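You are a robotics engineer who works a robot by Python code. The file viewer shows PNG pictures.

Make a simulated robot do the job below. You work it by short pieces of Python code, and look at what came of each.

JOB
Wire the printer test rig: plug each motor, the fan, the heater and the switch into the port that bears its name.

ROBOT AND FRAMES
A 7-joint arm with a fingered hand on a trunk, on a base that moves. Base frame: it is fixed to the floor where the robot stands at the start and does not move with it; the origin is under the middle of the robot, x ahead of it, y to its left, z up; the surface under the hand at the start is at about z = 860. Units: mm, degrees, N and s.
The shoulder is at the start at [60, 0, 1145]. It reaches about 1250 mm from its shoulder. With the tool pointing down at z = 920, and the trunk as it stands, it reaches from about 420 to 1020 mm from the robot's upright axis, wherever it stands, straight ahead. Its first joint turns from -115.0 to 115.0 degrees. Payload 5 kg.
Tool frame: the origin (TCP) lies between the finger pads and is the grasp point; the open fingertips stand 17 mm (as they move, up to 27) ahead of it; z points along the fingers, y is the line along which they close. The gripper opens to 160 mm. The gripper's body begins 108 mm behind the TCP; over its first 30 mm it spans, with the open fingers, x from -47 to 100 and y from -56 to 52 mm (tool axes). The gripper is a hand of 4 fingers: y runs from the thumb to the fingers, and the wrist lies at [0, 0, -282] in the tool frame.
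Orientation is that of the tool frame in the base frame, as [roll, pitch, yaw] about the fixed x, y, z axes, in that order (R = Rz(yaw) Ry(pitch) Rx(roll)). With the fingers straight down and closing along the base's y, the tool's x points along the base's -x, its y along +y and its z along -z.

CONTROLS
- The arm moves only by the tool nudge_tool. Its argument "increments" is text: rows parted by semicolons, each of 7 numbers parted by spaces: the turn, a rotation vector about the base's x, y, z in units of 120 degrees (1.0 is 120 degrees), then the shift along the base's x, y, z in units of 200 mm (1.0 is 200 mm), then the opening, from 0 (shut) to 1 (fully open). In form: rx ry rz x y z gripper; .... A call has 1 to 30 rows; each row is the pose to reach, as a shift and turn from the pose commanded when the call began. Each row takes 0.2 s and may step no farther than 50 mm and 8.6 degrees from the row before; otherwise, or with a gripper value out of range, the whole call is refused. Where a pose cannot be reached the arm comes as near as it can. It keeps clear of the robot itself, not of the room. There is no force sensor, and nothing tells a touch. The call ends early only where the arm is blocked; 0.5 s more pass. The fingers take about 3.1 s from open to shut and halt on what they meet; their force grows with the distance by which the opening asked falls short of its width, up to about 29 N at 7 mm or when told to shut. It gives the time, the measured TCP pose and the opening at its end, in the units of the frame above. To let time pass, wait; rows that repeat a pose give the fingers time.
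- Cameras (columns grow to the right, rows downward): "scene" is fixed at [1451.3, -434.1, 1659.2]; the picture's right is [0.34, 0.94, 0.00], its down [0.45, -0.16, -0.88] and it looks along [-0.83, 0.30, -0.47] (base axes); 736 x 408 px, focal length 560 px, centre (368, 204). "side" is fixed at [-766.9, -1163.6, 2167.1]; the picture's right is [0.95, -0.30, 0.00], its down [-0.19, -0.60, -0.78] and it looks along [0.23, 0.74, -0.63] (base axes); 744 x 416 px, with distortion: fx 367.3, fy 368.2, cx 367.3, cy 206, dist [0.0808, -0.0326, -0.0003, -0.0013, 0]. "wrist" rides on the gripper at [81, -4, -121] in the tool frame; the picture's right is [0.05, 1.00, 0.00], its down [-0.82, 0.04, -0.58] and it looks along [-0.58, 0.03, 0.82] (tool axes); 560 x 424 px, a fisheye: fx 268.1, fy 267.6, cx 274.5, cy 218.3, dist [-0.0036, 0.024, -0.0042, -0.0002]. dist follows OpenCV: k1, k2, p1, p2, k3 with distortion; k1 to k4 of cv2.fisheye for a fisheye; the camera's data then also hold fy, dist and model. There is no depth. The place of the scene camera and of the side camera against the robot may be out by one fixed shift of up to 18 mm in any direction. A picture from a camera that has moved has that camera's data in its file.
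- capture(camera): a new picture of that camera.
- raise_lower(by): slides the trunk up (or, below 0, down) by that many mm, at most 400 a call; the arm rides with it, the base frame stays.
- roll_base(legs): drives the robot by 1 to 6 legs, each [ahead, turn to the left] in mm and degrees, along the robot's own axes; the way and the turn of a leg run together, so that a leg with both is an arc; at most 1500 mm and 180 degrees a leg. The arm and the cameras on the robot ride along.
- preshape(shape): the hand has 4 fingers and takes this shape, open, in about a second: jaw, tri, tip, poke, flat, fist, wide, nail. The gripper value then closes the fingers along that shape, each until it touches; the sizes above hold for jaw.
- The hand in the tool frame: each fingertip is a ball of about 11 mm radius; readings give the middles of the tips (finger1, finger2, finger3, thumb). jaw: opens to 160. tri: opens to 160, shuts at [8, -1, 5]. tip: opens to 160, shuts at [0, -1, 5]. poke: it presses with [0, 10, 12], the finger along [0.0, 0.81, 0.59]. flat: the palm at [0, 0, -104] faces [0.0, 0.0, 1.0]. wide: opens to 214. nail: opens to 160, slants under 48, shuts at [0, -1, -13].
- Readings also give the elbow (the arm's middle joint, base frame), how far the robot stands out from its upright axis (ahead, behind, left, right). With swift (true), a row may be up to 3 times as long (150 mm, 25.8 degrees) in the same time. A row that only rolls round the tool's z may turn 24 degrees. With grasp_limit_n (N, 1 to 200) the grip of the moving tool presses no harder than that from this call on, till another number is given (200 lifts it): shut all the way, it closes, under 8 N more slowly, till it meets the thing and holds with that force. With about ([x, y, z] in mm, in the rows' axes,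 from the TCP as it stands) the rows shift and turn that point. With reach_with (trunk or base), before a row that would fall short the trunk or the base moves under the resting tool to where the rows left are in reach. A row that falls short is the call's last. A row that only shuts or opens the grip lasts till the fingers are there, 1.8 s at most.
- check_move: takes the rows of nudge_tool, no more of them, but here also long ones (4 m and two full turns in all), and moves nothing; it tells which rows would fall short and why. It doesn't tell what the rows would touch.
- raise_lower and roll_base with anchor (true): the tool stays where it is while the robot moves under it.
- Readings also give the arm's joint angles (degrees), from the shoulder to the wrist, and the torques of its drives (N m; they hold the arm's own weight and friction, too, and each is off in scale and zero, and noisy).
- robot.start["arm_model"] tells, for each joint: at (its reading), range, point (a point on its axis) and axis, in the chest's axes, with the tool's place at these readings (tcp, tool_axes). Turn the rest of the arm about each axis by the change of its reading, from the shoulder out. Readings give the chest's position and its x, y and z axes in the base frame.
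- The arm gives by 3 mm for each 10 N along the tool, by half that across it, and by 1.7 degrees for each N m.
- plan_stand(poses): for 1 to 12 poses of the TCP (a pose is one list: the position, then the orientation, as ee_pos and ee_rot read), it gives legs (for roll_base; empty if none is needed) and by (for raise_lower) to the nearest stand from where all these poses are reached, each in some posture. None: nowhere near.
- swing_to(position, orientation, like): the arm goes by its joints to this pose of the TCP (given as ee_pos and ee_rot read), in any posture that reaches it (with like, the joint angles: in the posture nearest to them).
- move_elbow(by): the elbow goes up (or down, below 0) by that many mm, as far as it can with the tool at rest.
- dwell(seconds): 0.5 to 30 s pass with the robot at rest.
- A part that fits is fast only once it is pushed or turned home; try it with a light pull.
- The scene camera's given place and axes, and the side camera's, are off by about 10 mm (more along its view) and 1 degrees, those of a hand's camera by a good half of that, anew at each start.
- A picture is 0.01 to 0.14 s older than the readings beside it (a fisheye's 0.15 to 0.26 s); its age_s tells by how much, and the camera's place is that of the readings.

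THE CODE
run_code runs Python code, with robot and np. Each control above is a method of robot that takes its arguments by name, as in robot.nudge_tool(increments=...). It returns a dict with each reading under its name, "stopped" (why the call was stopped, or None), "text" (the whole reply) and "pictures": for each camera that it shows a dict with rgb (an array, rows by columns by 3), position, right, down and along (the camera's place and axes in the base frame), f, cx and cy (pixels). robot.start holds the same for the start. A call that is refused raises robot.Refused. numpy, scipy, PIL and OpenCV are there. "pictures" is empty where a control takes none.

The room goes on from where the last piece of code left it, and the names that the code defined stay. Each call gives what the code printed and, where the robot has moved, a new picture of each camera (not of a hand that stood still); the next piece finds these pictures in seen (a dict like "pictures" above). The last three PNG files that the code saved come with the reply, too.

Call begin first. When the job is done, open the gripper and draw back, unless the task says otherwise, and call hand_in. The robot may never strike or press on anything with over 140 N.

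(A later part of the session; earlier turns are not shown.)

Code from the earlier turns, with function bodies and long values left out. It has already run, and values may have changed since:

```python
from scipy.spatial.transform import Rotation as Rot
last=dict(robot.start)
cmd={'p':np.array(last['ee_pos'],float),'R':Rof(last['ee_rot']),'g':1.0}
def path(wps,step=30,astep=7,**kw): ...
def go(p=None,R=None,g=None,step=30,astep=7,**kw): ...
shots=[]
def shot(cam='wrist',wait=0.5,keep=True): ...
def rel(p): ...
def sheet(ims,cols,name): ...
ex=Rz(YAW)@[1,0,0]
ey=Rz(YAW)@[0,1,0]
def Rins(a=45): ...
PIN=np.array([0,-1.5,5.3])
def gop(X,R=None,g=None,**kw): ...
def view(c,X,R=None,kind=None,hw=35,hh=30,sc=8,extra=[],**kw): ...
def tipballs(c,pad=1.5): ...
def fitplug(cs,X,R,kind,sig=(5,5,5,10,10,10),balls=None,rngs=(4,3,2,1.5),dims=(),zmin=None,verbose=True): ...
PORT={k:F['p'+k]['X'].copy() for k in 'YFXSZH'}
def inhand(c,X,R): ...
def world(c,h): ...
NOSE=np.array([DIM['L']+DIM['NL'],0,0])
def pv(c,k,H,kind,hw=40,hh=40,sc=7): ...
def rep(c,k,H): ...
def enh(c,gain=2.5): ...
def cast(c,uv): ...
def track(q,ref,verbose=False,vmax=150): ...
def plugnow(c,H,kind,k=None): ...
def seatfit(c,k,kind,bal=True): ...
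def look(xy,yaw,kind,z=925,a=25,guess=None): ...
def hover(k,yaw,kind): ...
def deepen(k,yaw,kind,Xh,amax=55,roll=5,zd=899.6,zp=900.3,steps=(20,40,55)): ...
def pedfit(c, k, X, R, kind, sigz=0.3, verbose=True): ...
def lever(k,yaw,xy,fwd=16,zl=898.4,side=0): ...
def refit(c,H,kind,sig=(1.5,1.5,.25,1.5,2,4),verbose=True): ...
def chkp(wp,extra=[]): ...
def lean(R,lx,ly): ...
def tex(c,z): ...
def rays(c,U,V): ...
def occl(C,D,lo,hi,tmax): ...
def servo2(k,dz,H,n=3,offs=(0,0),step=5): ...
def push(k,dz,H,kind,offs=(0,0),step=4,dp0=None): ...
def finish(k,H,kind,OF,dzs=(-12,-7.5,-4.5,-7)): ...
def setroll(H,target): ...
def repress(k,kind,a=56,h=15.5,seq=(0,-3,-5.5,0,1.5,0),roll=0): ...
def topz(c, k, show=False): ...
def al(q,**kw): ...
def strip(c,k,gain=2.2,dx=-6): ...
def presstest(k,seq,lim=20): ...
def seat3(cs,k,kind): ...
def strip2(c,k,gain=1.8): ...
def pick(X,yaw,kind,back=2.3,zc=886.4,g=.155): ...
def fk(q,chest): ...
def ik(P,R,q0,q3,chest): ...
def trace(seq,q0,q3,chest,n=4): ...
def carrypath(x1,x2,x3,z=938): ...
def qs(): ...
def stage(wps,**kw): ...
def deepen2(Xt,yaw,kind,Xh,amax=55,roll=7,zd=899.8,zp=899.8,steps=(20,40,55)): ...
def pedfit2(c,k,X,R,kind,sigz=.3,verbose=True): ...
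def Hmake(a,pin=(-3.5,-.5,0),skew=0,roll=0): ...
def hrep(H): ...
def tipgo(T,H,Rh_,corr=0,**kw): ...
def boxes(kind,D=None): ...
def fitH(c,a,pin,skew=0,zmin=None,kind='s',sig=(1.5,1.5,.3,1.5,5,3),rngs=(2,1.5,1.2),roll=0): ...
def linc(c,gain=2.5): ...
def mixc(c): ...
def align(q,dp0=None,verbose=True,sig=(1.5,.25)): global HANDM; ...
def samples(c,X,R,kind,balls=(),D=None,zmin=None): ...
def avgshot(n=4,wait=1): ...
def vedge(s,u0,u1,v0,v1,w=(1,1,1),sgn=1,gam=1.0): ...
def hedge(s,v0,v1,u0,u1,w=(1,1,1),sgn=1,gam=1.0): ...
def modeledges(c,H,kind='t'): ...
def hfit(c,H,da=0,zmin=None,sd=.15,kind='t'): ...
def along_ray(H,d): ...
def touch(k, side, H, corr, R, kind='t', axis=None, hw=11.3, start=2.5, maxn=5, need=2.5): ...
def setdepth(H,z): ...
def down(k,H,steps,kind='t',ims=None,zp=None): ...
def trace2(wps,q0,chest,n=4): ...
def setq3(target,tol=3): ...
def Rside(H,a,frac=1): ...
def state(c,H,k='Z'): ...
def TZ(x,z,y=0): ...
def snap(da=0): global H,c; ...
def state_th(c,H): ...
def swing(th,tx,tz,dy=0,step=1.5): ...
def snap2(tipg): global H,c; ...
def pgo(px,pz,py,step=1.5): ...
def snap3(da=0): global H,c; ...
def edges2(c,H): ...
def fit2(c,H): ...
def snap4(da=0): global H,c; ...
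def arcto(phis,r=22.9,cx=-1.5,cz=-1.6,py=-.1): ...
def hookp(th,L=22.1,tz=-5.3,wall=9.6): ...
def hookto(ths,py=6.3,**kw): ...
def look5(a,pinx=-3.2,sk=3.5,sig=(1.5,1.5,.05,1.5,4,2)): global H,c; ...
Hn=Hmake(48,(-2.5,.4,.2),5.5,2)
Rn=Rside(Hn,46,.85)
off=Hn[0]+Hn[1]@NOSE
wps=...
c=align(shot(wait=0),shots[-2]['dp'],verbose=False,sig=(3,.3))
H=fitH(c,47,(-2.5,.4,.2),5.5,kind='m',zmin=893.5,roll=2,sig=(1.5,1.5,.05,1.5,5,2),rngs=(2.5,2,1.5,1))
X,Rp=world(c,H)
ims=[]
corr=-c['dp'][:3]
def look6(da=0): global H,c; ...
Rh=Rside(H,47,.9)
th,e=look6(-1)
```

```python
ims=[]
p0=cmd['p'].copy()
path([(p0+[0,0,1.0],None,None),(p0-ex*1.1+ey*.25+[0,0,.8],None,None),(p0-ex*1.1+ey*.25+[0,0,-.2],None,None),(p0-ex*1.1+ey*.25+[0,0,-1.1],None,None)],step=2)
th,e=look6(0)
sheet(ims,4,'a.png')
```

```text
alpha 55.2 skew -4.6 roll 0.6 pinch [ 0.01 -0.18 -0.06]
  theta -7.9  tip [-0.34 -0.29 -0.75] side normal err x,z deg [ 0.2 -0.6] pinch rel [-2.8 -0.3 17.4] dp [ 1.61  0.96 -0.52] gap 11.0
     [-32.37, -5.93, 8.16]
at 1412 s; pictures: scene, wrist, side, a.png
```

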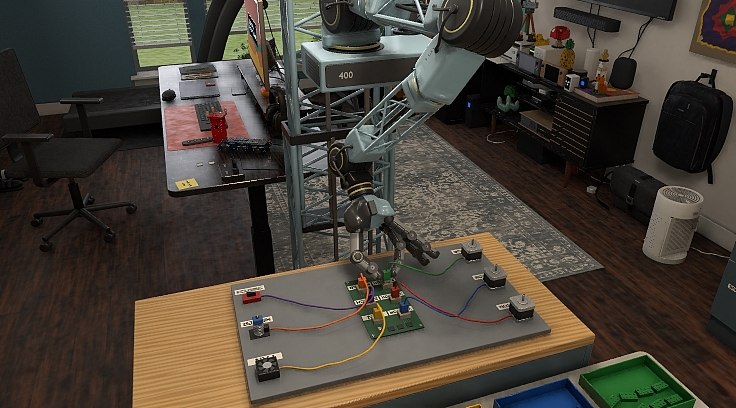

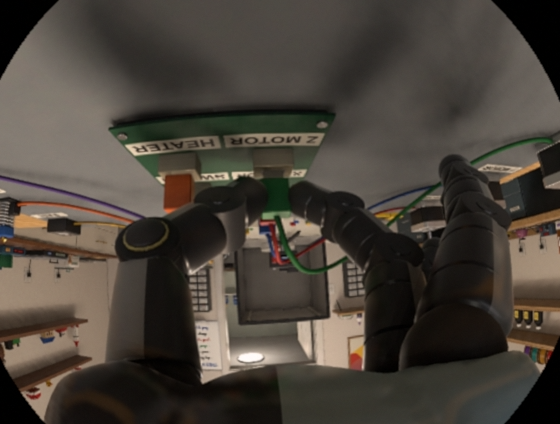

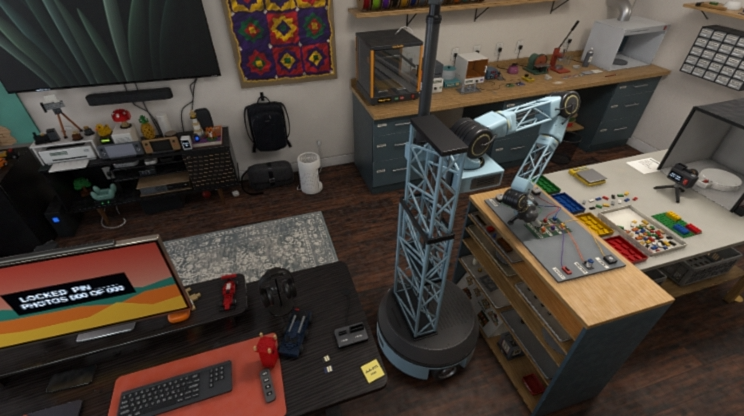

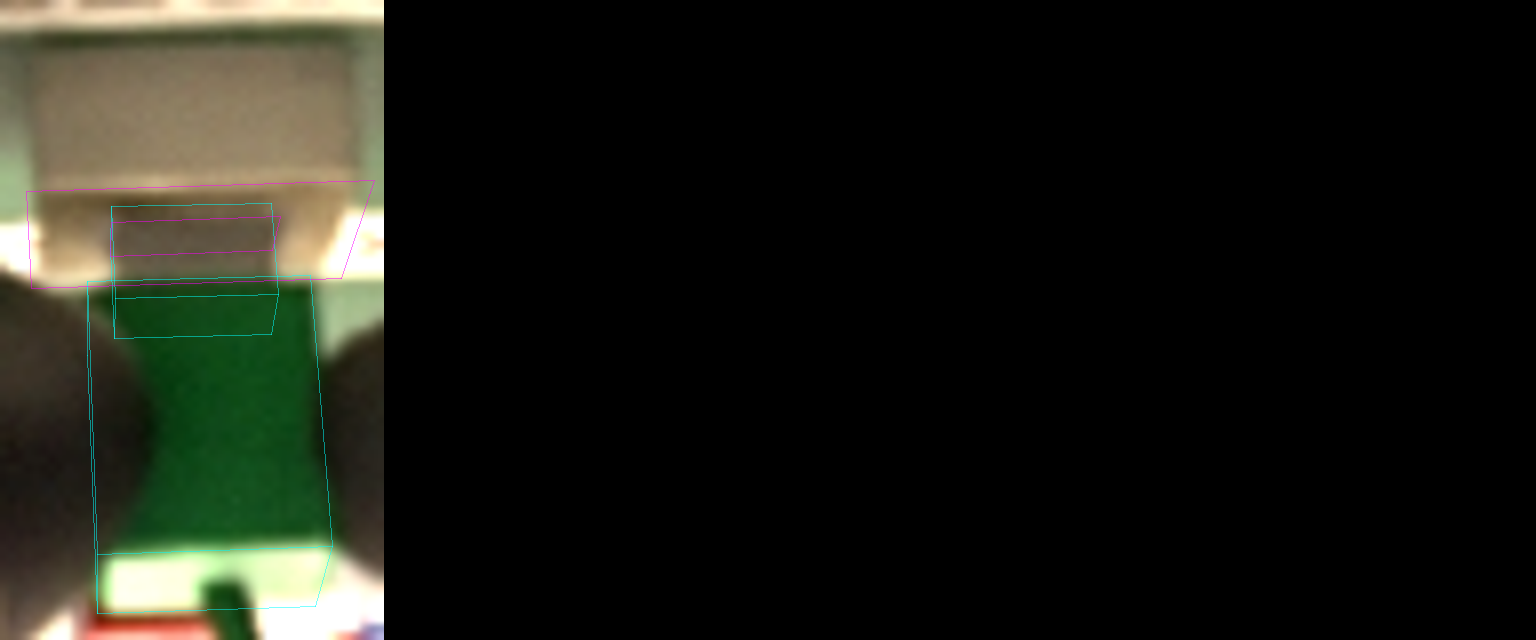

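```python
def oldfit(rng,k,a,pin,kind,sk=0):
    Hq=Hmake(a,pin,sk); out=[]
    for i in rng:
        cc=al(shots[i]); X,R=world(cc,Hq); X,R=fitplug([cc],X,R,kind,sig=(2,1.5,.05,1,5,3),balls=[tipballs(cc,.5)],zmin=893.5,rngs=(3,2.5,2,1.5,1.2),verbose=False); Hq=inhand(cc,X,R)
        print(i,'pin',np.round((PIN-Hq[0])@Hq[1],1),end=''); state(cc,Hq,k); out.append(pv(enh(cc,2.2),k,Hq,kind,hw=22,hh=36,sc=5))
    return out
o=oldfit(range(121,130),'Y',40,(-3,0,0),'m')+oldfit(range(149,158),'X',50,(-3,0,0),'m')+oldfit(range(374,383),'H',55,(-3,0,0),'s')
sheet(o,9,'a.png')
```

```text
121 pin [-0.9  1.9 -0.1]  theta 2.2  tip [ 0.61 -0.08 -1.7 ] side normal err x,z deg [0.6 0.4] pinch rel [ 1.4 -1.8 17.5] dp [-0.01 -1.28  1.56] gap 11.1
122 pin [-0.7  2.  -0.1]  theta 1.6  tip [-0.16  0.05 -1.99] side normal err x,z deg [ 0.6 -0.3] pinch rel [ 0.5 -2.  17. ] dp [-0.98 -1.46  3.07] gap 11.2
123 pin [-0.3  2.  -0.1]  theta 1.9  tip [ 0.87  0.46 -3.56] side normal err x,z deg [0.9 0.2] pinch rel [ 1.6 -1.5 15.1] dp [ 0.16 -0.98  2.63] gap 11.6
124 pin [-0.2  2.1 -0.1]  theta 1.9  tip [ 0.71  0.39 -3.97] side normal err x,z deg [0.9 0.1] pinch rel [ 1.5 -1.7 14.5] dp [ 0.   -1.12  3.59] gap 11.6
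125 pin [-0.3  2.2 -0.1]  theta 1.4  tip [ 0.24 -0.08 -6.28] side normal err x,z deg [0.6 0.4] pinch rel [ 0.8 -2.2 12.3] dp [-0.64 -1.61  2.89] gap 11.9
126 pin [-0.2  2.2 -0.1]  theta 1.6  tip [ 0.43  0.16 -6.72] side normal err x,z deg [0.6 0.2] pinch rel [ 1.1 -2.  11.8] dp [-0.4  -1.44  4.33] gap 12.5
127 pin [-0.7  2.4 -0.1]  theta 1.0  tip [ 0.36  0.34 -6.19] side normal err x,z deg [0.7 0.8] pinch rel [ 0.8 -1.7 12.9] dp [-0.64 -1.18  0.9 ] gap 12.3
128 pin [-1.8  1.8 -0. ]  theta 3.5  tip [-0.52  0.01 -6.46] side normal err x,z deg [1.  0.9] pinch rel [ 0.8 -1.4 13.6] dp [-0.67 -0.9  -1.36] gap 11.7
129 pin [-1.5  2.   0.1]  theta 6.7  tip [-0.92  0.09 -6.98] side normal err x,z deg [1.  0.9] pinch rel [ 1.4 -1.5 12.7] dp [-0.09 -1.01  0.24] gap 11.7
149 pin [-2.8  1.6  0.4]  theta 10.5  tip [-3.07 -1.34 15.89] side normal err x,z deg [ 3.5 -0.6] pinch rel [ 0.5 -2.9 36.7] dp [-0.27 -1.4  -0.23] gap 8.5
150 pin [-2.4  1.8  0.3]  theta 8.7  tip [-2.37  0.08  0.72] side normal err x,z deg [1.9 0.1] pinch rel [ 0.6 -1.5 21.2] dp [-0.6  -0.95 -0.36] gap 8.5
151 pin [-0.9  1.7  0.1]  theta 1.6  tip [ 0.19 -0.31  1.19] side normal err x,z deg [1.6 0.4] pinch rel [ 0.6 -1.8 20.4] dp [-0.58 -1.24  0.79] gap 8.5
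152 pin [-0.8  1.8  0.1]  theta 2.2  tip [ 0.41  0.2  -1.85] side normal err x,z deg [1.6 0.2] pinch rel [ 1.1 -1.5 17.3] dp [-0.05 -0.95 -0.28] gap 8.0
153 pin [-0.6  1.6  0.1]  theta 1.0  tip [ 0.75 -0.34 -1.73] side normal err x,z deg [ 1.2 -0.2] pinch rel [ 1.  -2.  17.1] dp [-0.19 -1.41  1.56] gap 8.1
154 pin [-0.3  1.7  0.1]  theta 0.6  tip [ 0.51  0.37 -2.47] side normal err x,z deg [ 1.2 -1.6] pinch rel [ 0.6 -1.8 16.1] dp [-0.59 -1.34  2.5 ] gap 8.4
155 pin [0.  1.4 0.1]  theta 0.9  tip [ 0.04 -0.42 -2.71] side normal err x,z deg [1.2 0.2] pinch rel [ 0.2 -1.8 15.6] dp [-0.97 -1.25  3.47] gap 8.2
156 pin [0.1 1.3 0.1]  theta 0.1  tip [ 0.4  -0.45 -5.21] side normal err x,z deg [1.2 0.6] pinch rel [ 0.3 -1.6 13. ] dp [-0.85 -1.1   2.43] gap 8.2
157 pin [0.2 1.3 0.1]  theta 0.7  tip [ 0.12 -0.27 -4.98] side normal err x,z deg [ 1.1 -0. ] pinch rel [ 0.3 -1.6 13.2] dp [-0.92 -1.15  4.09] gap 8.6
374 pin [-1.9 -1.2  0. ]  theta -1.0  tip [-1.32  0.12  2.36] side normal err x,z deg [0.4 0.2] pinch rel [-1.7  1.4 22.5] dp [-1.14  0.91  0.47] gap 12.0
375 pin [-1.5 -1.2 -0. ]  theta -2.7  tip [-0.25  0.04  0.65] side normal err x,z deg [ 0.6 -0.2] pinch rel [-1.2  1.2 20.4] dp [-0.41  0.37  0.41] gap 12.0
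376 pin [-1.4 -1.1 -0. ]  theta -3.2  tip [-0.3   0.09  0.3 ] side normal err x,z deg [ 0.5 -0.1] pinch rel [-1.4  1.1 20. ] dp [-0.6   0.34  1.16] gap 12.1
377 pin [-1.4 -1.1 -0. ]  theta -3.4  tip [-0.59  0.37  0.18] side normal err x,z deg [0.1 0.2] pinch rel [-1.7  1.5 19.8] dp [-0.23  0.8   1.24] gap 12.1
378 pin [-0.2 -1.  -0. ]  theta -2.1  tip [-0.85  0.24 -0.29] side normal err x,z deg [0.2 0.8] pinch rel [-1.5  1.5 18.1] dp [-0.02  0.67  0.5 ] gap 12.2
379 pin [-0.5 -0.9 -0. ]  theta -2.8  tip [-0.77  0.1  -0.33] side normal err x,z deg [-0.   1.1] pinch rel [-1.6  1.4 18.4] dp [-0.17  0.58  0.19] gap 10.3
380 pin [ 0.3 -0.4 -0. ]  theta -0.9  tip [-1.45  0.35 -2.38] side normal err x,z deg [-0.4  1.2] pinch rel [-1.7  1.1 15.6] dp [-1.    1.07  3.89] gap 10.6
381 pin [ 0.2 -0.3 -0. ]  theta -2.6  tip [-0.55  0.44 -4.59] side normal err x,z deg [-0.3  1.5] pinch rel [-1.3  1.2 13.5] dp [-0.51  1.16  3.22] gap 10.6
382 pin [ 0.2 -0.3 -0. ]  theta -2.9  tip [-1.7  0.3 -4.7] side normal err x,z deg [-0.8  1.2] pinch rel [-2.6  1.  13.4] dp [-1.61  0.96  4.65] gap 10.6
at 1412 s; pictures: a.png
```

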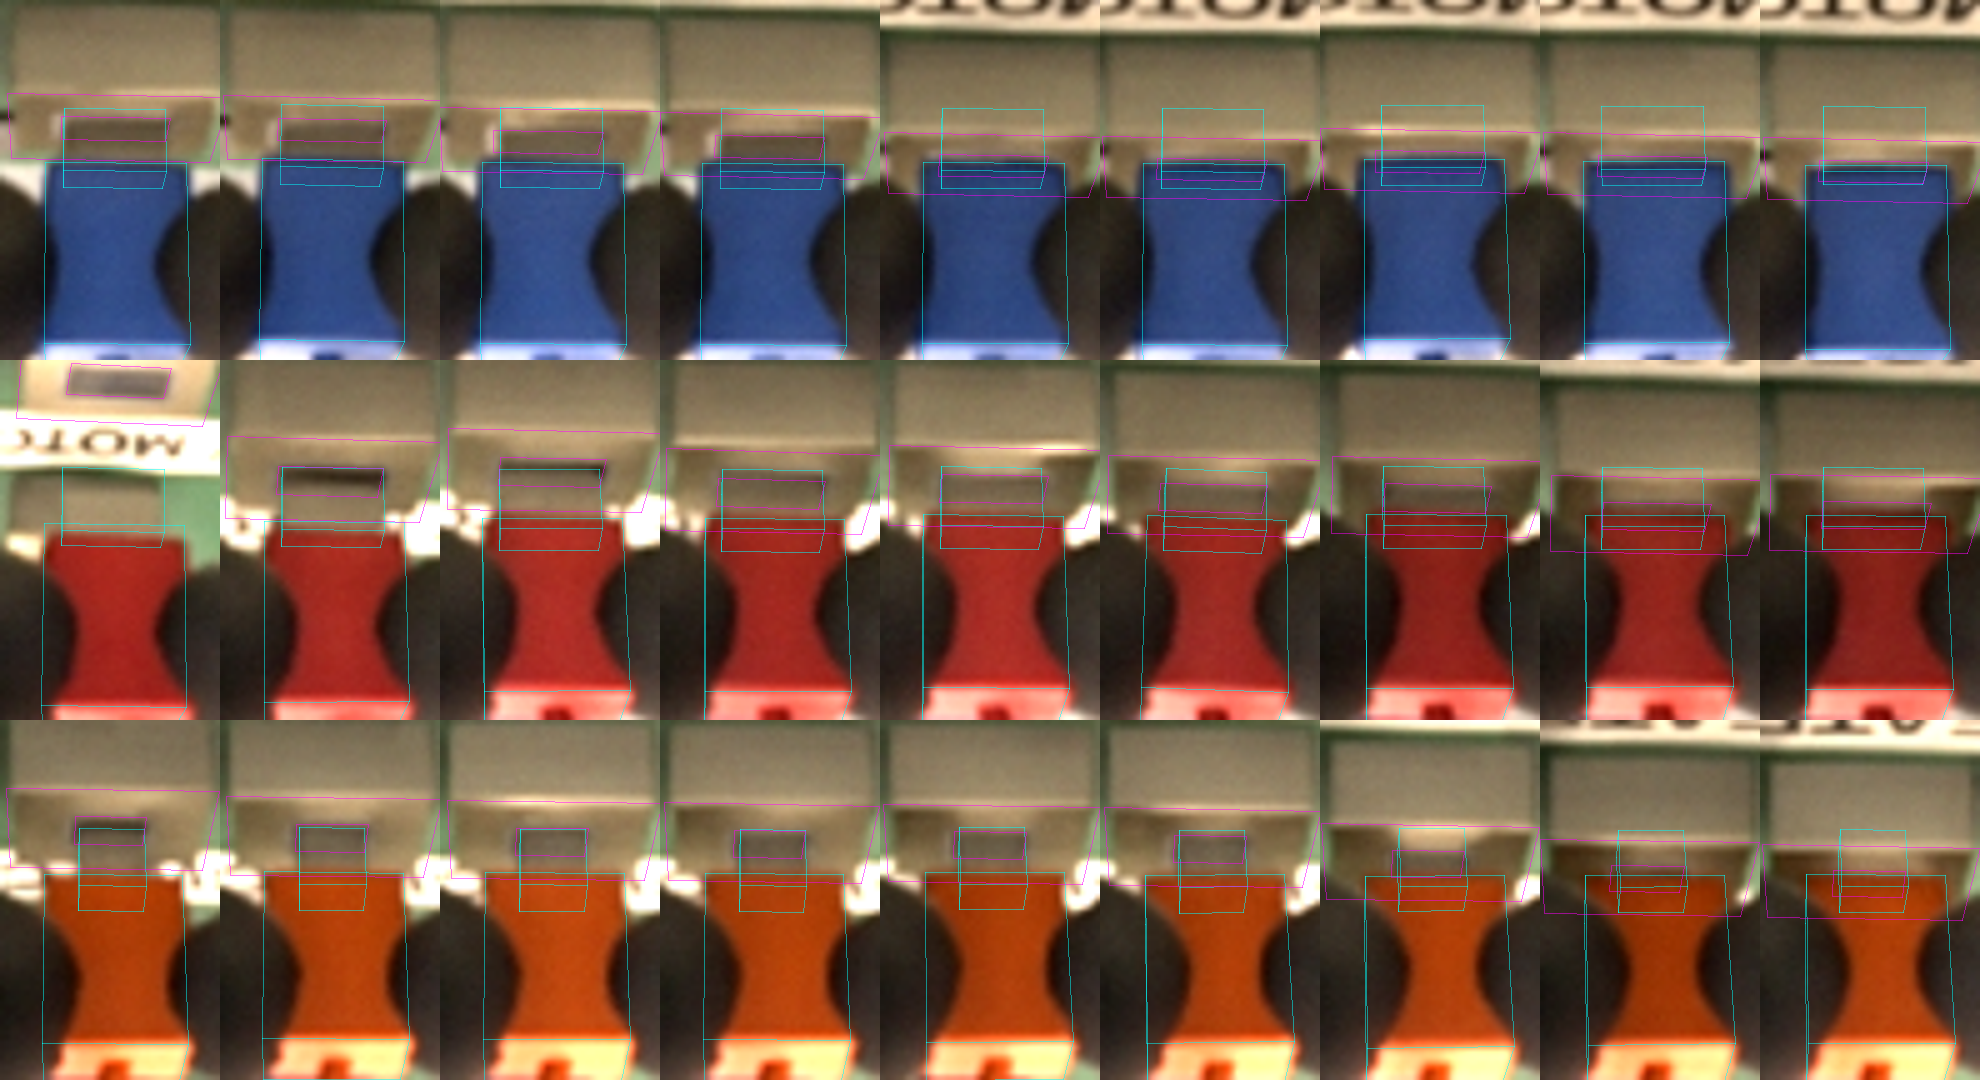

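```python
ims=[]
go(cmd['p']+ex*2.2+[0,0,.35],step=1.2); th,e=look6(-6)
sheet(ims,4,'a.png')
```

```text
alpha 48.2 skew -6.3 roll 1.1 pinch [ 0.26  0.4  -0.06]
  theta -0.9  tip [-0.67 -0.16 -0.47] side normal err x,z deg [0.2 1.1] pinch rel [-0.9 -0.2 17.6] dp [ 1.32  1.08 -0.67] gap 11.0
     [-32.52, -5.12, 8.19]
at 1413 s; pictures: scene, wrist, side, a.png
```

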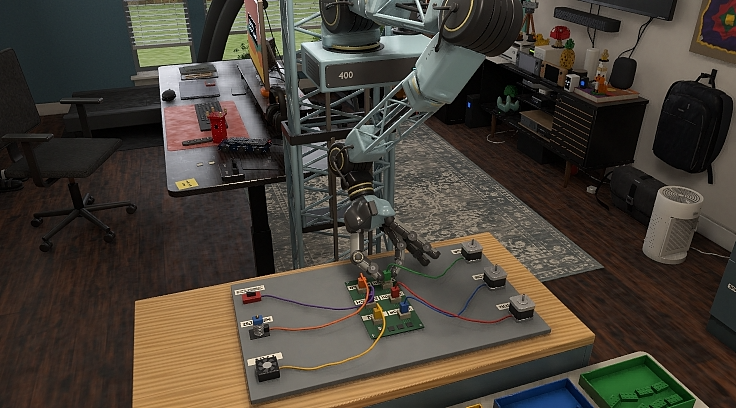

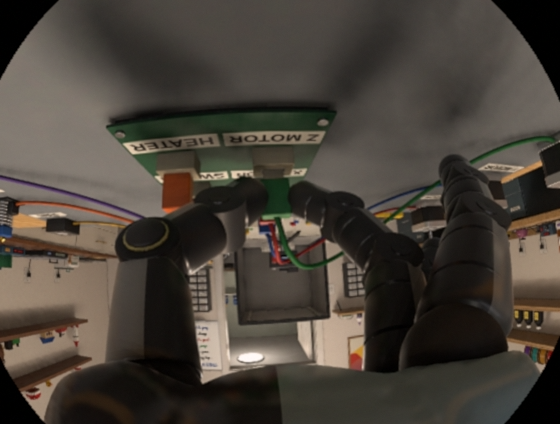

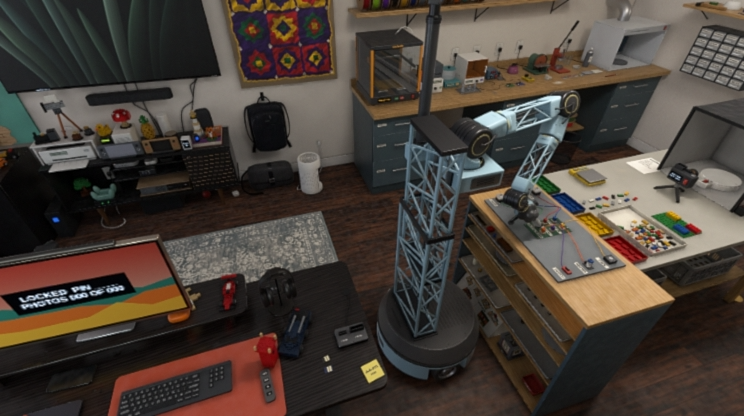

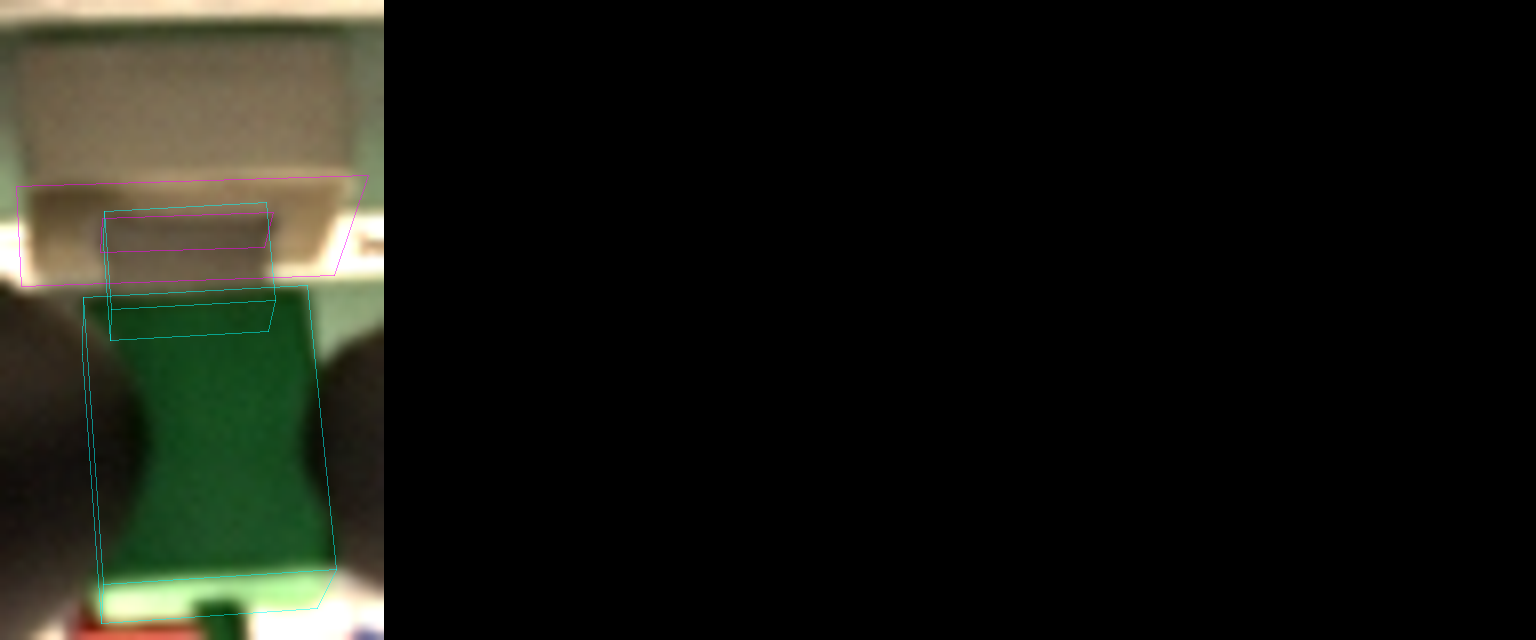

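```python
for i in range(len(shots)-12,len(shots)):
    s=shots[i]; cc=al(s); pw=s['tp']+s['tR']@PIN-PORT['Z']; pc=s['cp']+s['cR']@PIN-PORT['Z']; pa=cc['P']+cc['R']@PIN-PORT['Z']; p2=s['cp']+s['dp'][:3]+s['cR']@PIN-PORT['Z'] if 'dp' in s else pa*0
    f=lambda v:np.round([v@ex,v@ey,v[2]],2)
    print(i,'cmd',f(pc),'enc',f(pw),'al',f(pa),'al2',f(p2),'rot',np.round(cc['dp'][3:],2))
```

```text
432 cmd [31.09  5.33  9.64] enc [31.16  6.02  9.25] al [30.78  6.08  9.37] al2 [30.79  6.07  9.39] rot [0.11 0.22 0.07]
433 cmd [29.69  5.33  9.64] enc [31.24  6.63  9.25] al [30.49  6.46  9.03] al2 [30.49  6.46  9.03] rot [ 0.04  0.03 -0.02]
434 cmd [28.29  5.33  9.64] enc [28.49  4.76  9.65] al [28.02  5.44  9.49] al2 [28.03  5.44  9.5 ] rot [ 0.19  0.06 -0.16]
435 cmd [26.89  5.33  9.94] enc [28.85  6.17  8.45] al [28.05  6.28  8.38] al2 [28.06  6.29  8.39] rot [-0.01  0.06 -0.15]
436 cmd [20.42  5.44 15.85] enc [21.98  5.09 15.05] al [21.04  5.86 14.7 ] al2 [21.04  5.85 14.7 ] rot [ 0.21 -0.02 -0.  ]
437 cmd [11.74  5.42 18.03] enc [12.26  5.55 18.05] al [11.73  6.02 17.88] al2 [11.73  6.01 17.88] rot [ 0.12 -0.01  0.  ]
438 cmd [ 8.94  5.42 17.7 ] enc [10.64  6.51 17.25] al [ 9.67  6.05 16.79] al2 [ 9.67  6.04 16.79] rot [ 0.08 -0.04  0.13]
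439 cmd [-0.95 -0.69 25.23] enc [ 1.34  0.56 25.01] al [ 0.23  0.5  24.75] al2 [ 0.23  0.49 24.75] rot [-0.12  0.06  0.14]
440 cmd [-2.7  -1.62 23.15] enc [-0.49 -1.36 21.73] al [-0.21 -0.86 22.31] al2 [-0.21 -0.86 22.31] rot [ 0.06 -0.02  0.06]
441 cmd [-3.28 -1.53 19.01] enc [-1.77 -1.58 20.04] al [-2.46 -1.11 19.91] al2 [-2.46 -1.12 19.91] rot [-0.    0.    0.14]
442 cmd [-4.38 -1.28 17.91] enc [-3.9  -0.73 17.64] al [-4.23 -0.48 18.11] al2 [-4.23 -0.48 18.1 ] rot [-0.11  0.    0.04]
443 cmd [-2.18 -1.28 18.26] enc [-1.4  -0.47 19.34] al [-2.46 -0.35 18.54] al2 [-2.46 -0.39 18.55] rot [0.19 0.13 0.43]
at 1413 s; pictures: none, as the robot has not moved
```

```python
ims=[]
def look7(da=0,wait=0):
    global c,H
    c=al(shot(wait=wait))
    H=hfit(c,H,da,893.5,sd=.05,kind='m'); r=state(c,H); pe=c['tp']+c['tR']@PIN-PORT['Z']; print('    invariant %.2f'%(r[1][2]+.23*r[1][0]),'enc',np.round([pe@ex,pe@ey,pe[2]],2),'enc-cmd',np.round(c['tp']-c['cp'],2),last['joint torques'][1:4]); ims.append(pv(enh(c,2.2),'Z',H,'m',hw=24,hh=40,sc=8)); return r
p0=cmd['p'].copy()
path([(p0+[0,0,1.5],None,None),(p0+ex*1.0+[0,0,1.5],None,None)],step=2,grasp_limit_n=7)
look7()
path([(p0+ex*1.0+[0,0,0],None,None),(p0+ex*1.0+[0,0,-1.3],None,None)],step=2)
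look7()
sheet(ims,4,'a.png')
```

```text
alpha 45.7 skew -7.3 roll 1.5 pinch [-0.12  0.78 -0.06]
  theta 1.4  tip [-1.51 -0.15  0.86] side normal err x,z deg [0.5 1.8] pinch rel [-1.  -0.3 19.3] dp [ 0.2   0.92 -0.45] gap 9.2
    invariant 0.52 enc [ 0.1  -0.44 19.84] enc-cmd [1.29 0.81 0.07] [-32.91, -5.4, 7.51]
alpha 46.1 skew -6.8 roll 1.4 pinch [ 0.33  0.8  -0.05]
  theta 0.8  tip [-1.13 -0.38 -0.32] side normal err x,z deg [0.5 1.3] pinch rel [-0.8 -0.8 17.7] dp [0.36 0.49 0.7 ] gap 9.2
    invariant -0.58 enc [-0.26 -1.75 17.64] enc-cmd [ 0.89 -0.49  0.67] [-32.59, -5.18, 7.69]
at 1415 s; pictures: scene, wrist, side, a.png
```

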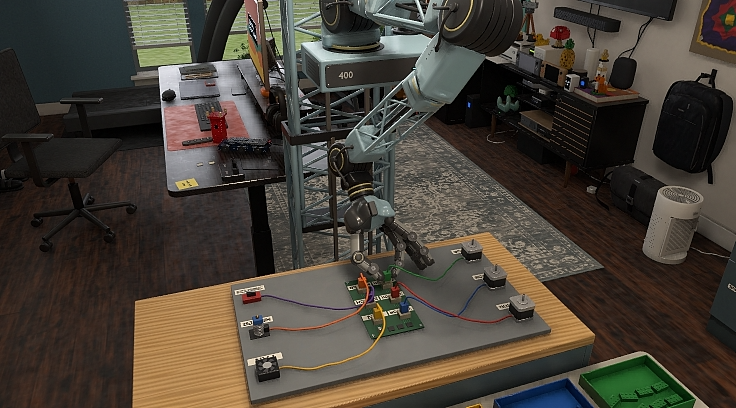

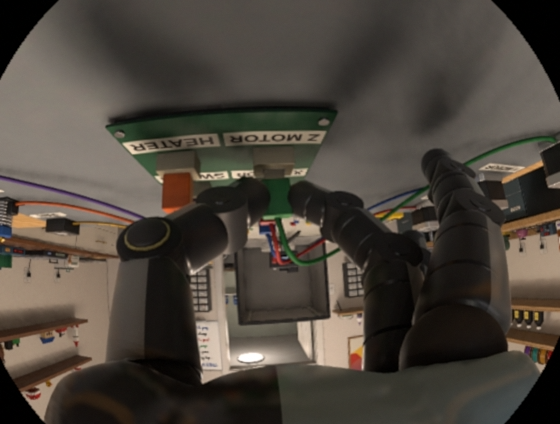

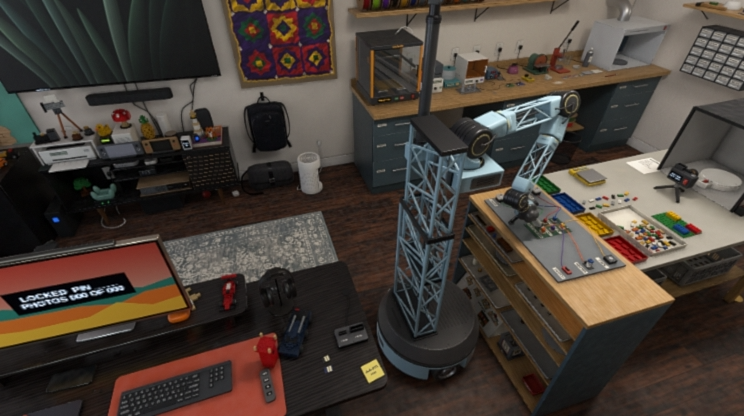

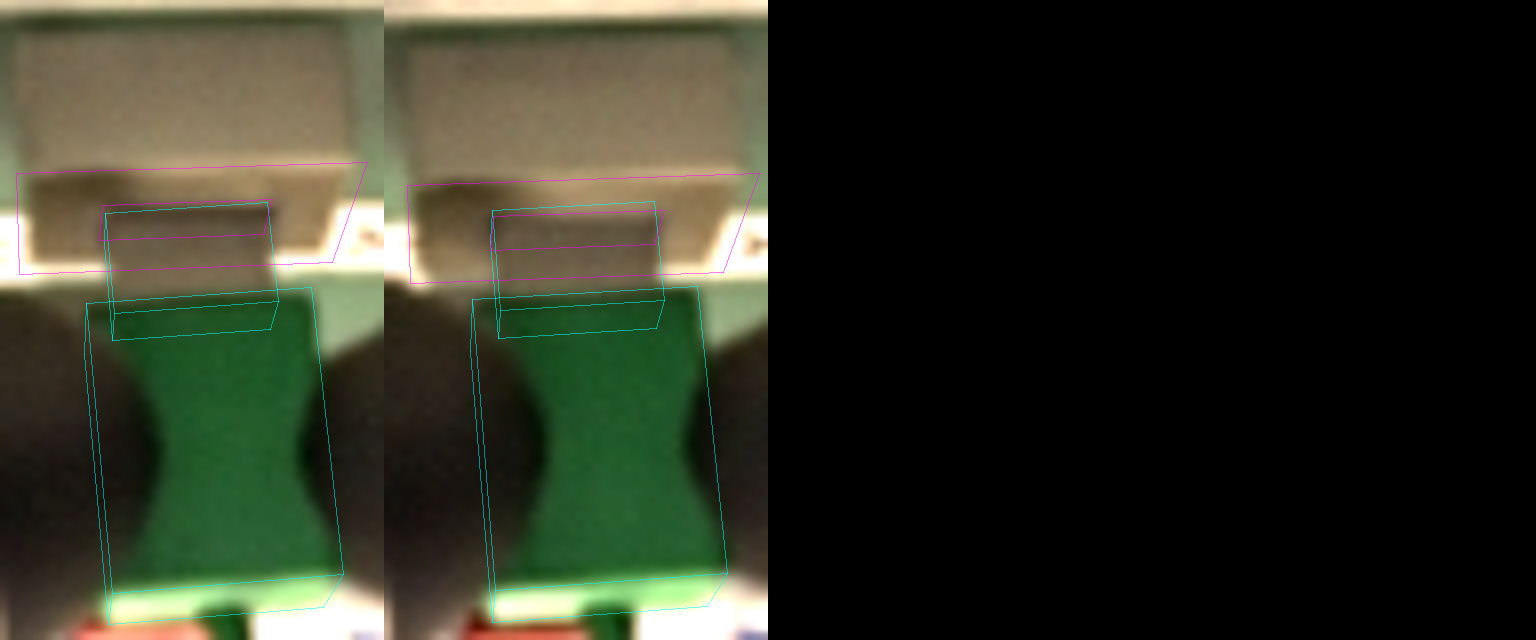

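```python
ims=[]
p0=cmd['p'].copy()
path([(p0+[0,0,2.8],None,None),(p0+ex*1.8+ey*.2+[0,0,2.8],None,None)],step=3)
look7()
path([(p0+ex*1.8+ey*.2+[0,0,1.3],None,None),(p0+ex*1.8+ey*.2+[0,0,-.2],None,None)],step=2)
look7()
sheet(ims,4,'a.png')
```

```text
alpha 42.4 skew -6.2 roll 1.8 pinch [-0.25  0.74 -0.04]
  theta 4.6  tip [-1.42 -0.48  1.42] side normal err x,z deg [0.6 0.7] pinch rel [ 0.1 -1.  19.9] dp [-0.53  0.08  0.17] gap 9.3
    invariant 1.09 enc [ 0.51 -1.43 19.53] enc-cmd [-0.12 -0.35 -0.23] [-33.42, -5.44, 7.19]
alpha 36.6 skew -5.2 roll 2.4 pinch [-0.35  0.35 -0.  ]
  theta 10.3  tip [-2.69 -0.3  -0.33] side normal err x,z deg [0.3 0.1] pinch rel [ 0.6 -0.6 18. ] dp [0.02 0.46 1.26] gap 9.3
    invariant -0.95 enc [ 0.41 -1.13 17.34] enc-cmd [-0.22 -0.05  0.57] [-30.83, -4.58, 7.48]
at 1416 s; pictures: scene, wrist, side, a.png
```

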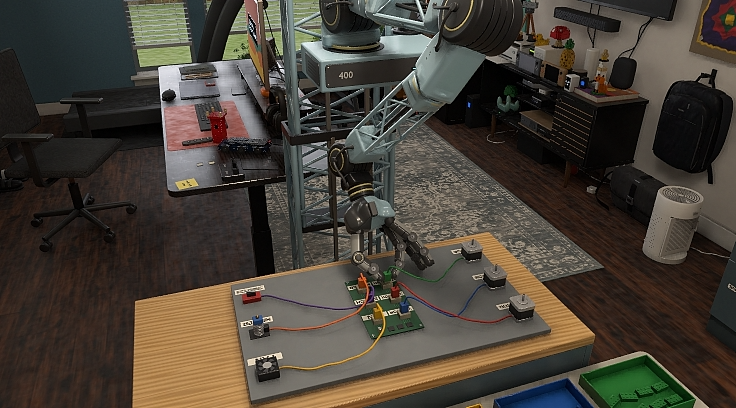

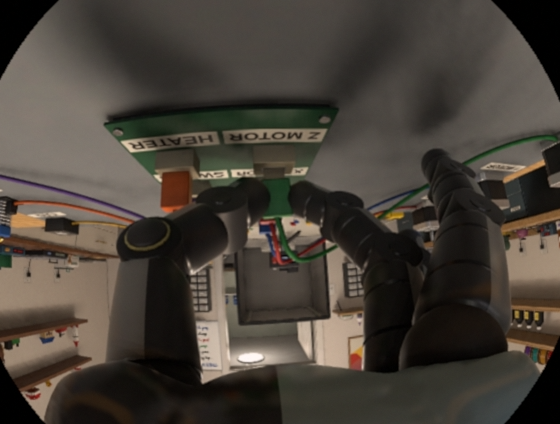

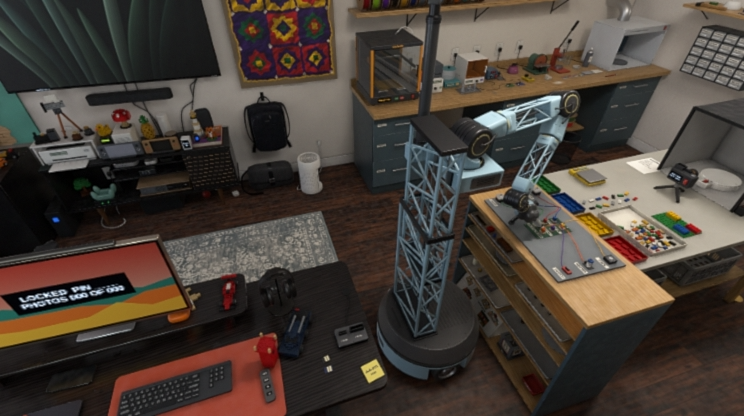

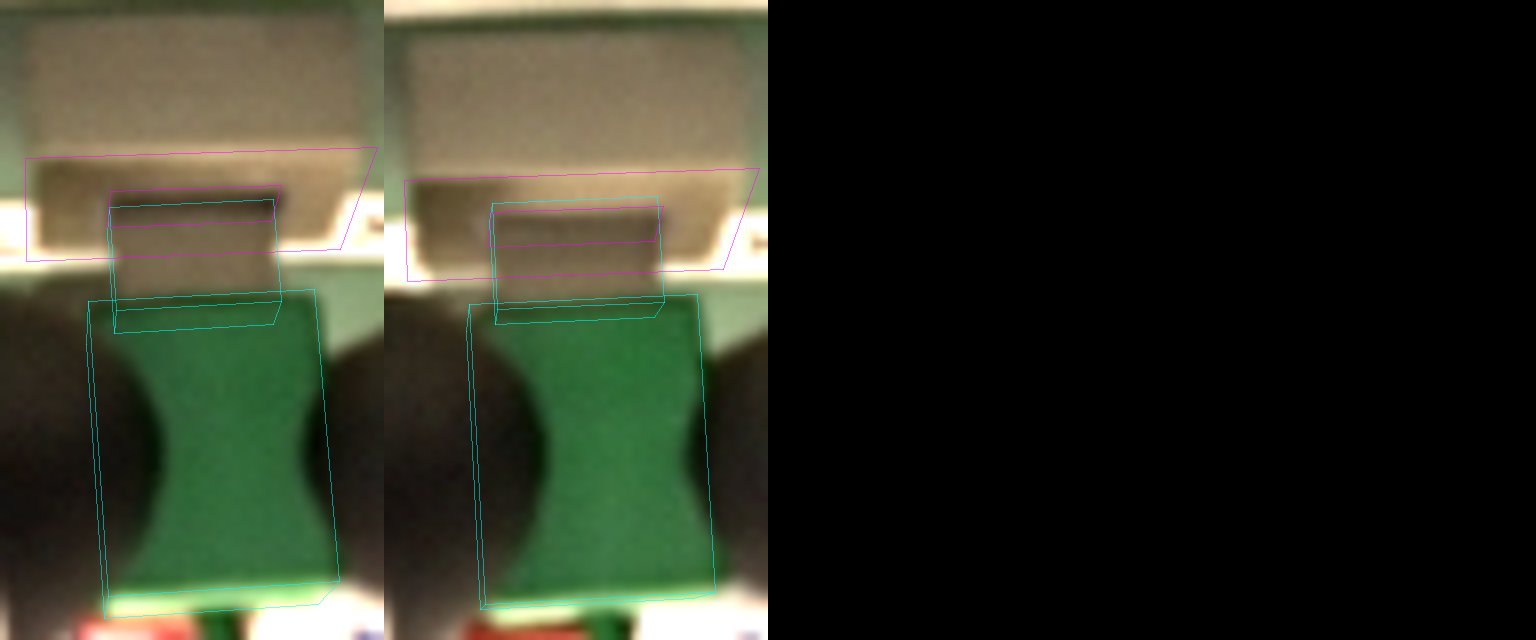

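```python
ims=[]
H=Hmake(42,(-.2,.5,0),5.8,1.8)
p0=cmd['p'].copy()
go(p0-ex*1.0+ey*.2,g=.03,grasp_limit_n=14)
go(p0-ex*1.0+ey*.2+[0,0,-5.2],step=1.8)
look7(2)
X,Rp=world(c,H); ims.append(view(enh(c,2.2),X+Rp@[10,0,0],hw=24,hh=40,sc=8))
sheet(ims,4,'a.png')
```

```text
alpha 43.7 skew -5.4 roll 1.7 pinch [ 1.06  1.22 -0.01]
  theta 3.3  tip [-0.6   0.27 -2.68] side normal err x,z deg [0.3 0.1] pinch rel [ 0.4 -0.9 14.5] dp [ 0.79 -0.04  2.98] gap 9.8
    invariant -2.82 enc [ 1.11 -0.71 14.84] enc-cmd [1.48 0.13 3.27] [-29.1, -2.8, 7.37]
at 1418 s; pictures: scene, wrist, side, a.png
```

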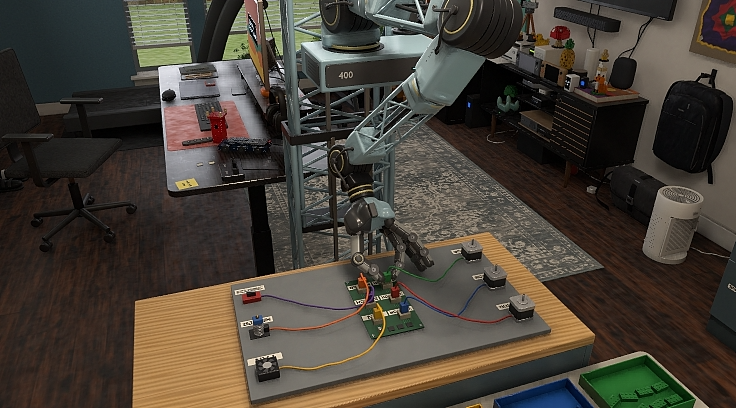

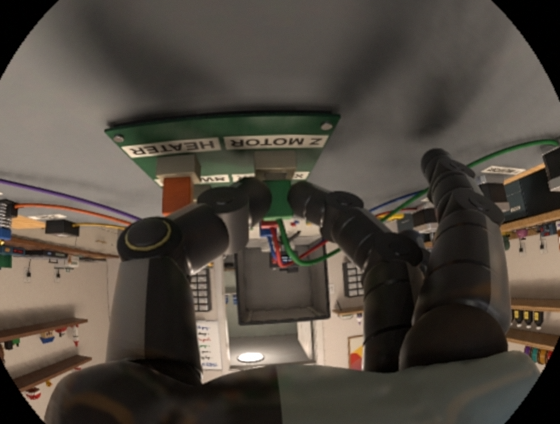

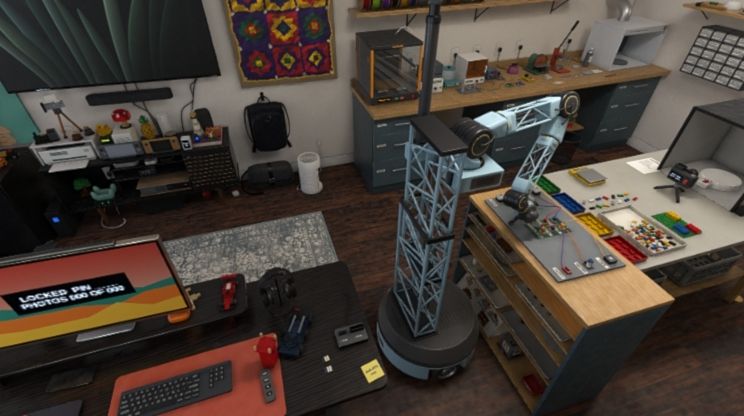

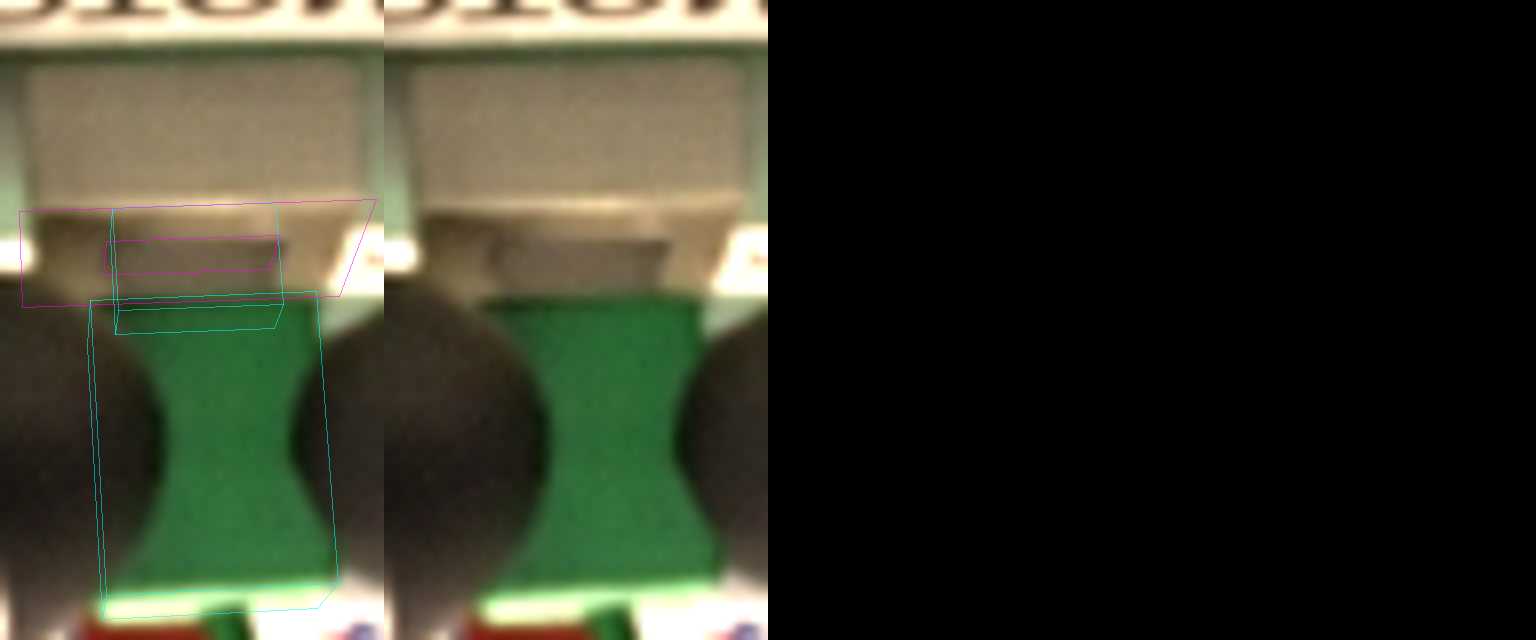

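```python
ims=[]
go(cmd['p']-ex*.8+[0,0,-3.5],step=1.8)
look7(1)
X,Rp=world(c,H); ims.append(view(enh(c,2.2),X+Rp@[10,0,0],hw=24,hh=40,sc=8))
sheet(ims,4,'a.png')
```

```text
alpha 44.9 skew -6.6 roll 1.5 pinch [ 1.11  1.02 -0.  ]
  theta 2.0  tip [-1.21  0.01 -6.02] side normal err x,z deg [0.5 1.2] pinch rel [-0.6 -0.6 11.2] dp [0.58 0.22 3.12] gap 9.8
    invariant -6.30 enc [ 0.   -0.44 10.64] enc-cmd [1.18 0.41 2.57] [-29.48, -3.67, 7.06]
at 1419 s; pictures: scene, wrist, side, a.png
```

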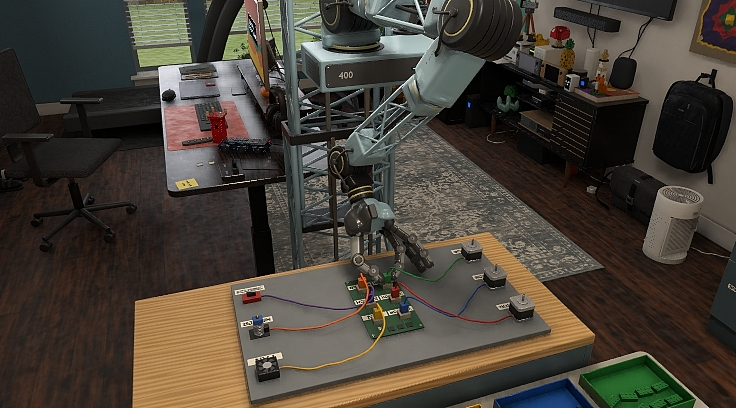

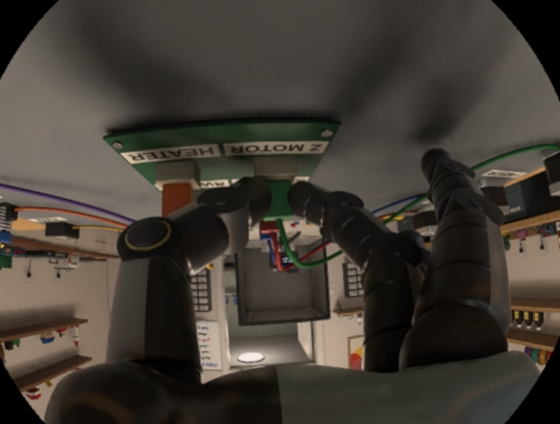

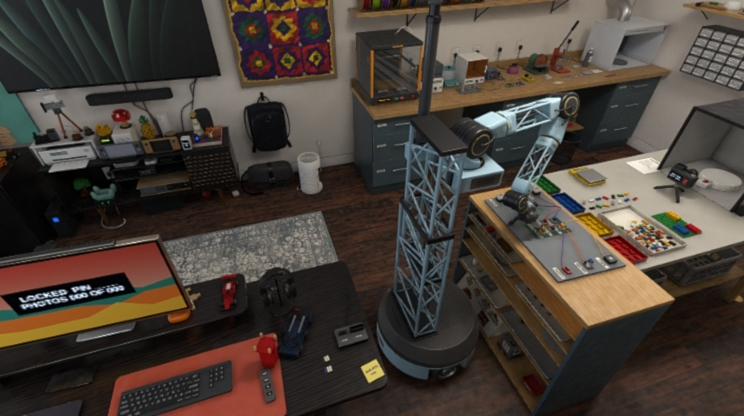

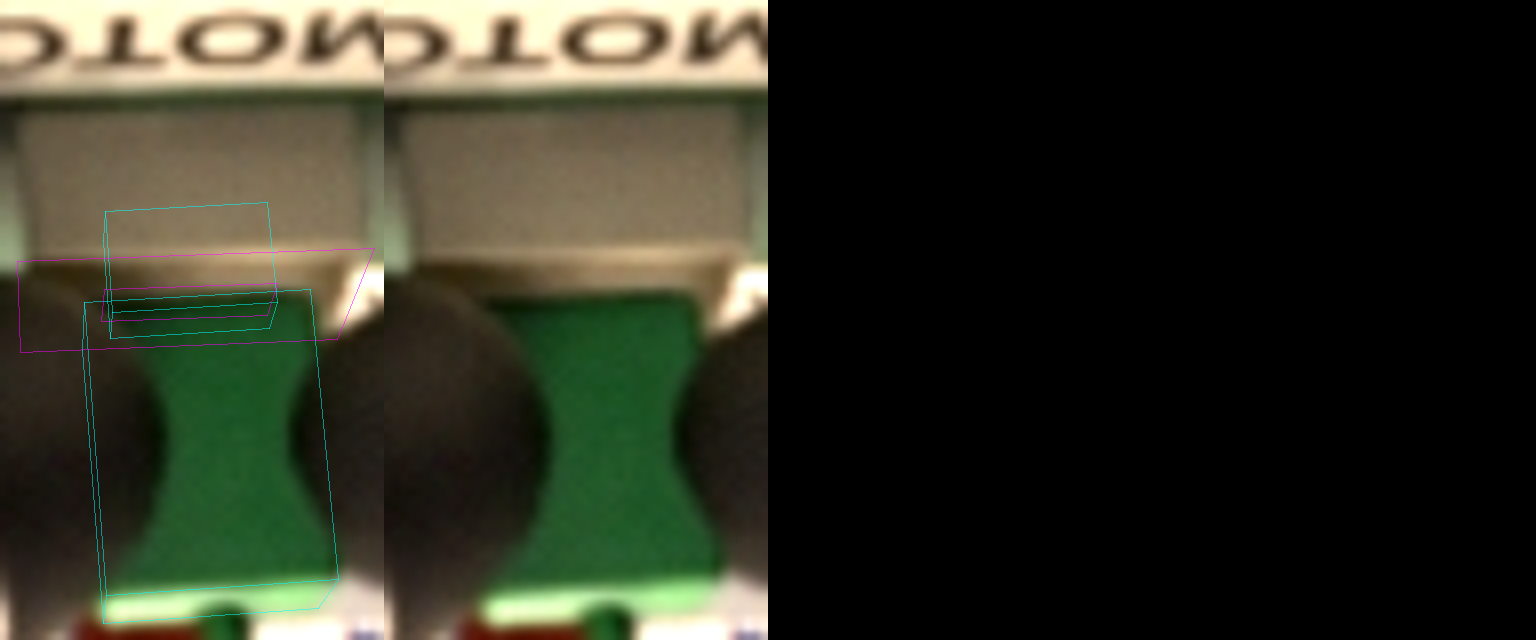

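```python
go(cmd['p']+[0,0,3.3],step=1.7)
go(g=.14,grasp_limit_n=200)
c=al(shot()); print(c['gap'],c['dp'],topz(c,'Z'))
dp=c['dp'][:3]*[1,1,1]
if chkp([(PORT['Z']+[0,-.3,18.3]-dp,Rins(57))]):
    gop(PORT['Z']+[0,-.3,18.3]-dp,Rins(57),step=3,astep=3)
c=al(shot()); pw=c['P']+c['R']@PIN-PORT['Z']; print(pw,c['gap'],c['dp'],topz(c,'Z'),topz(c,'H'),qs())
sheet([strip(c,'Z'),strip(c,'H')],2,'a.png')
```

```text
23.2 [ 0.34  0.52 -0.47 -0.05  0.07  0.16] [22.5 -0.6]
every row is in reach
[ 0.09 -0.17 18.44] 23.2 [ 0.43  0.64 -0.32  0.02 -0.06  0.1 ] [22.9 -0.5] [21.7 -0.8] [-16.2  73.4 -22.8 141.1 -13.6 -67.  -63.7]
at 1423 s; pictures: scene, wrist, side, a.png
```

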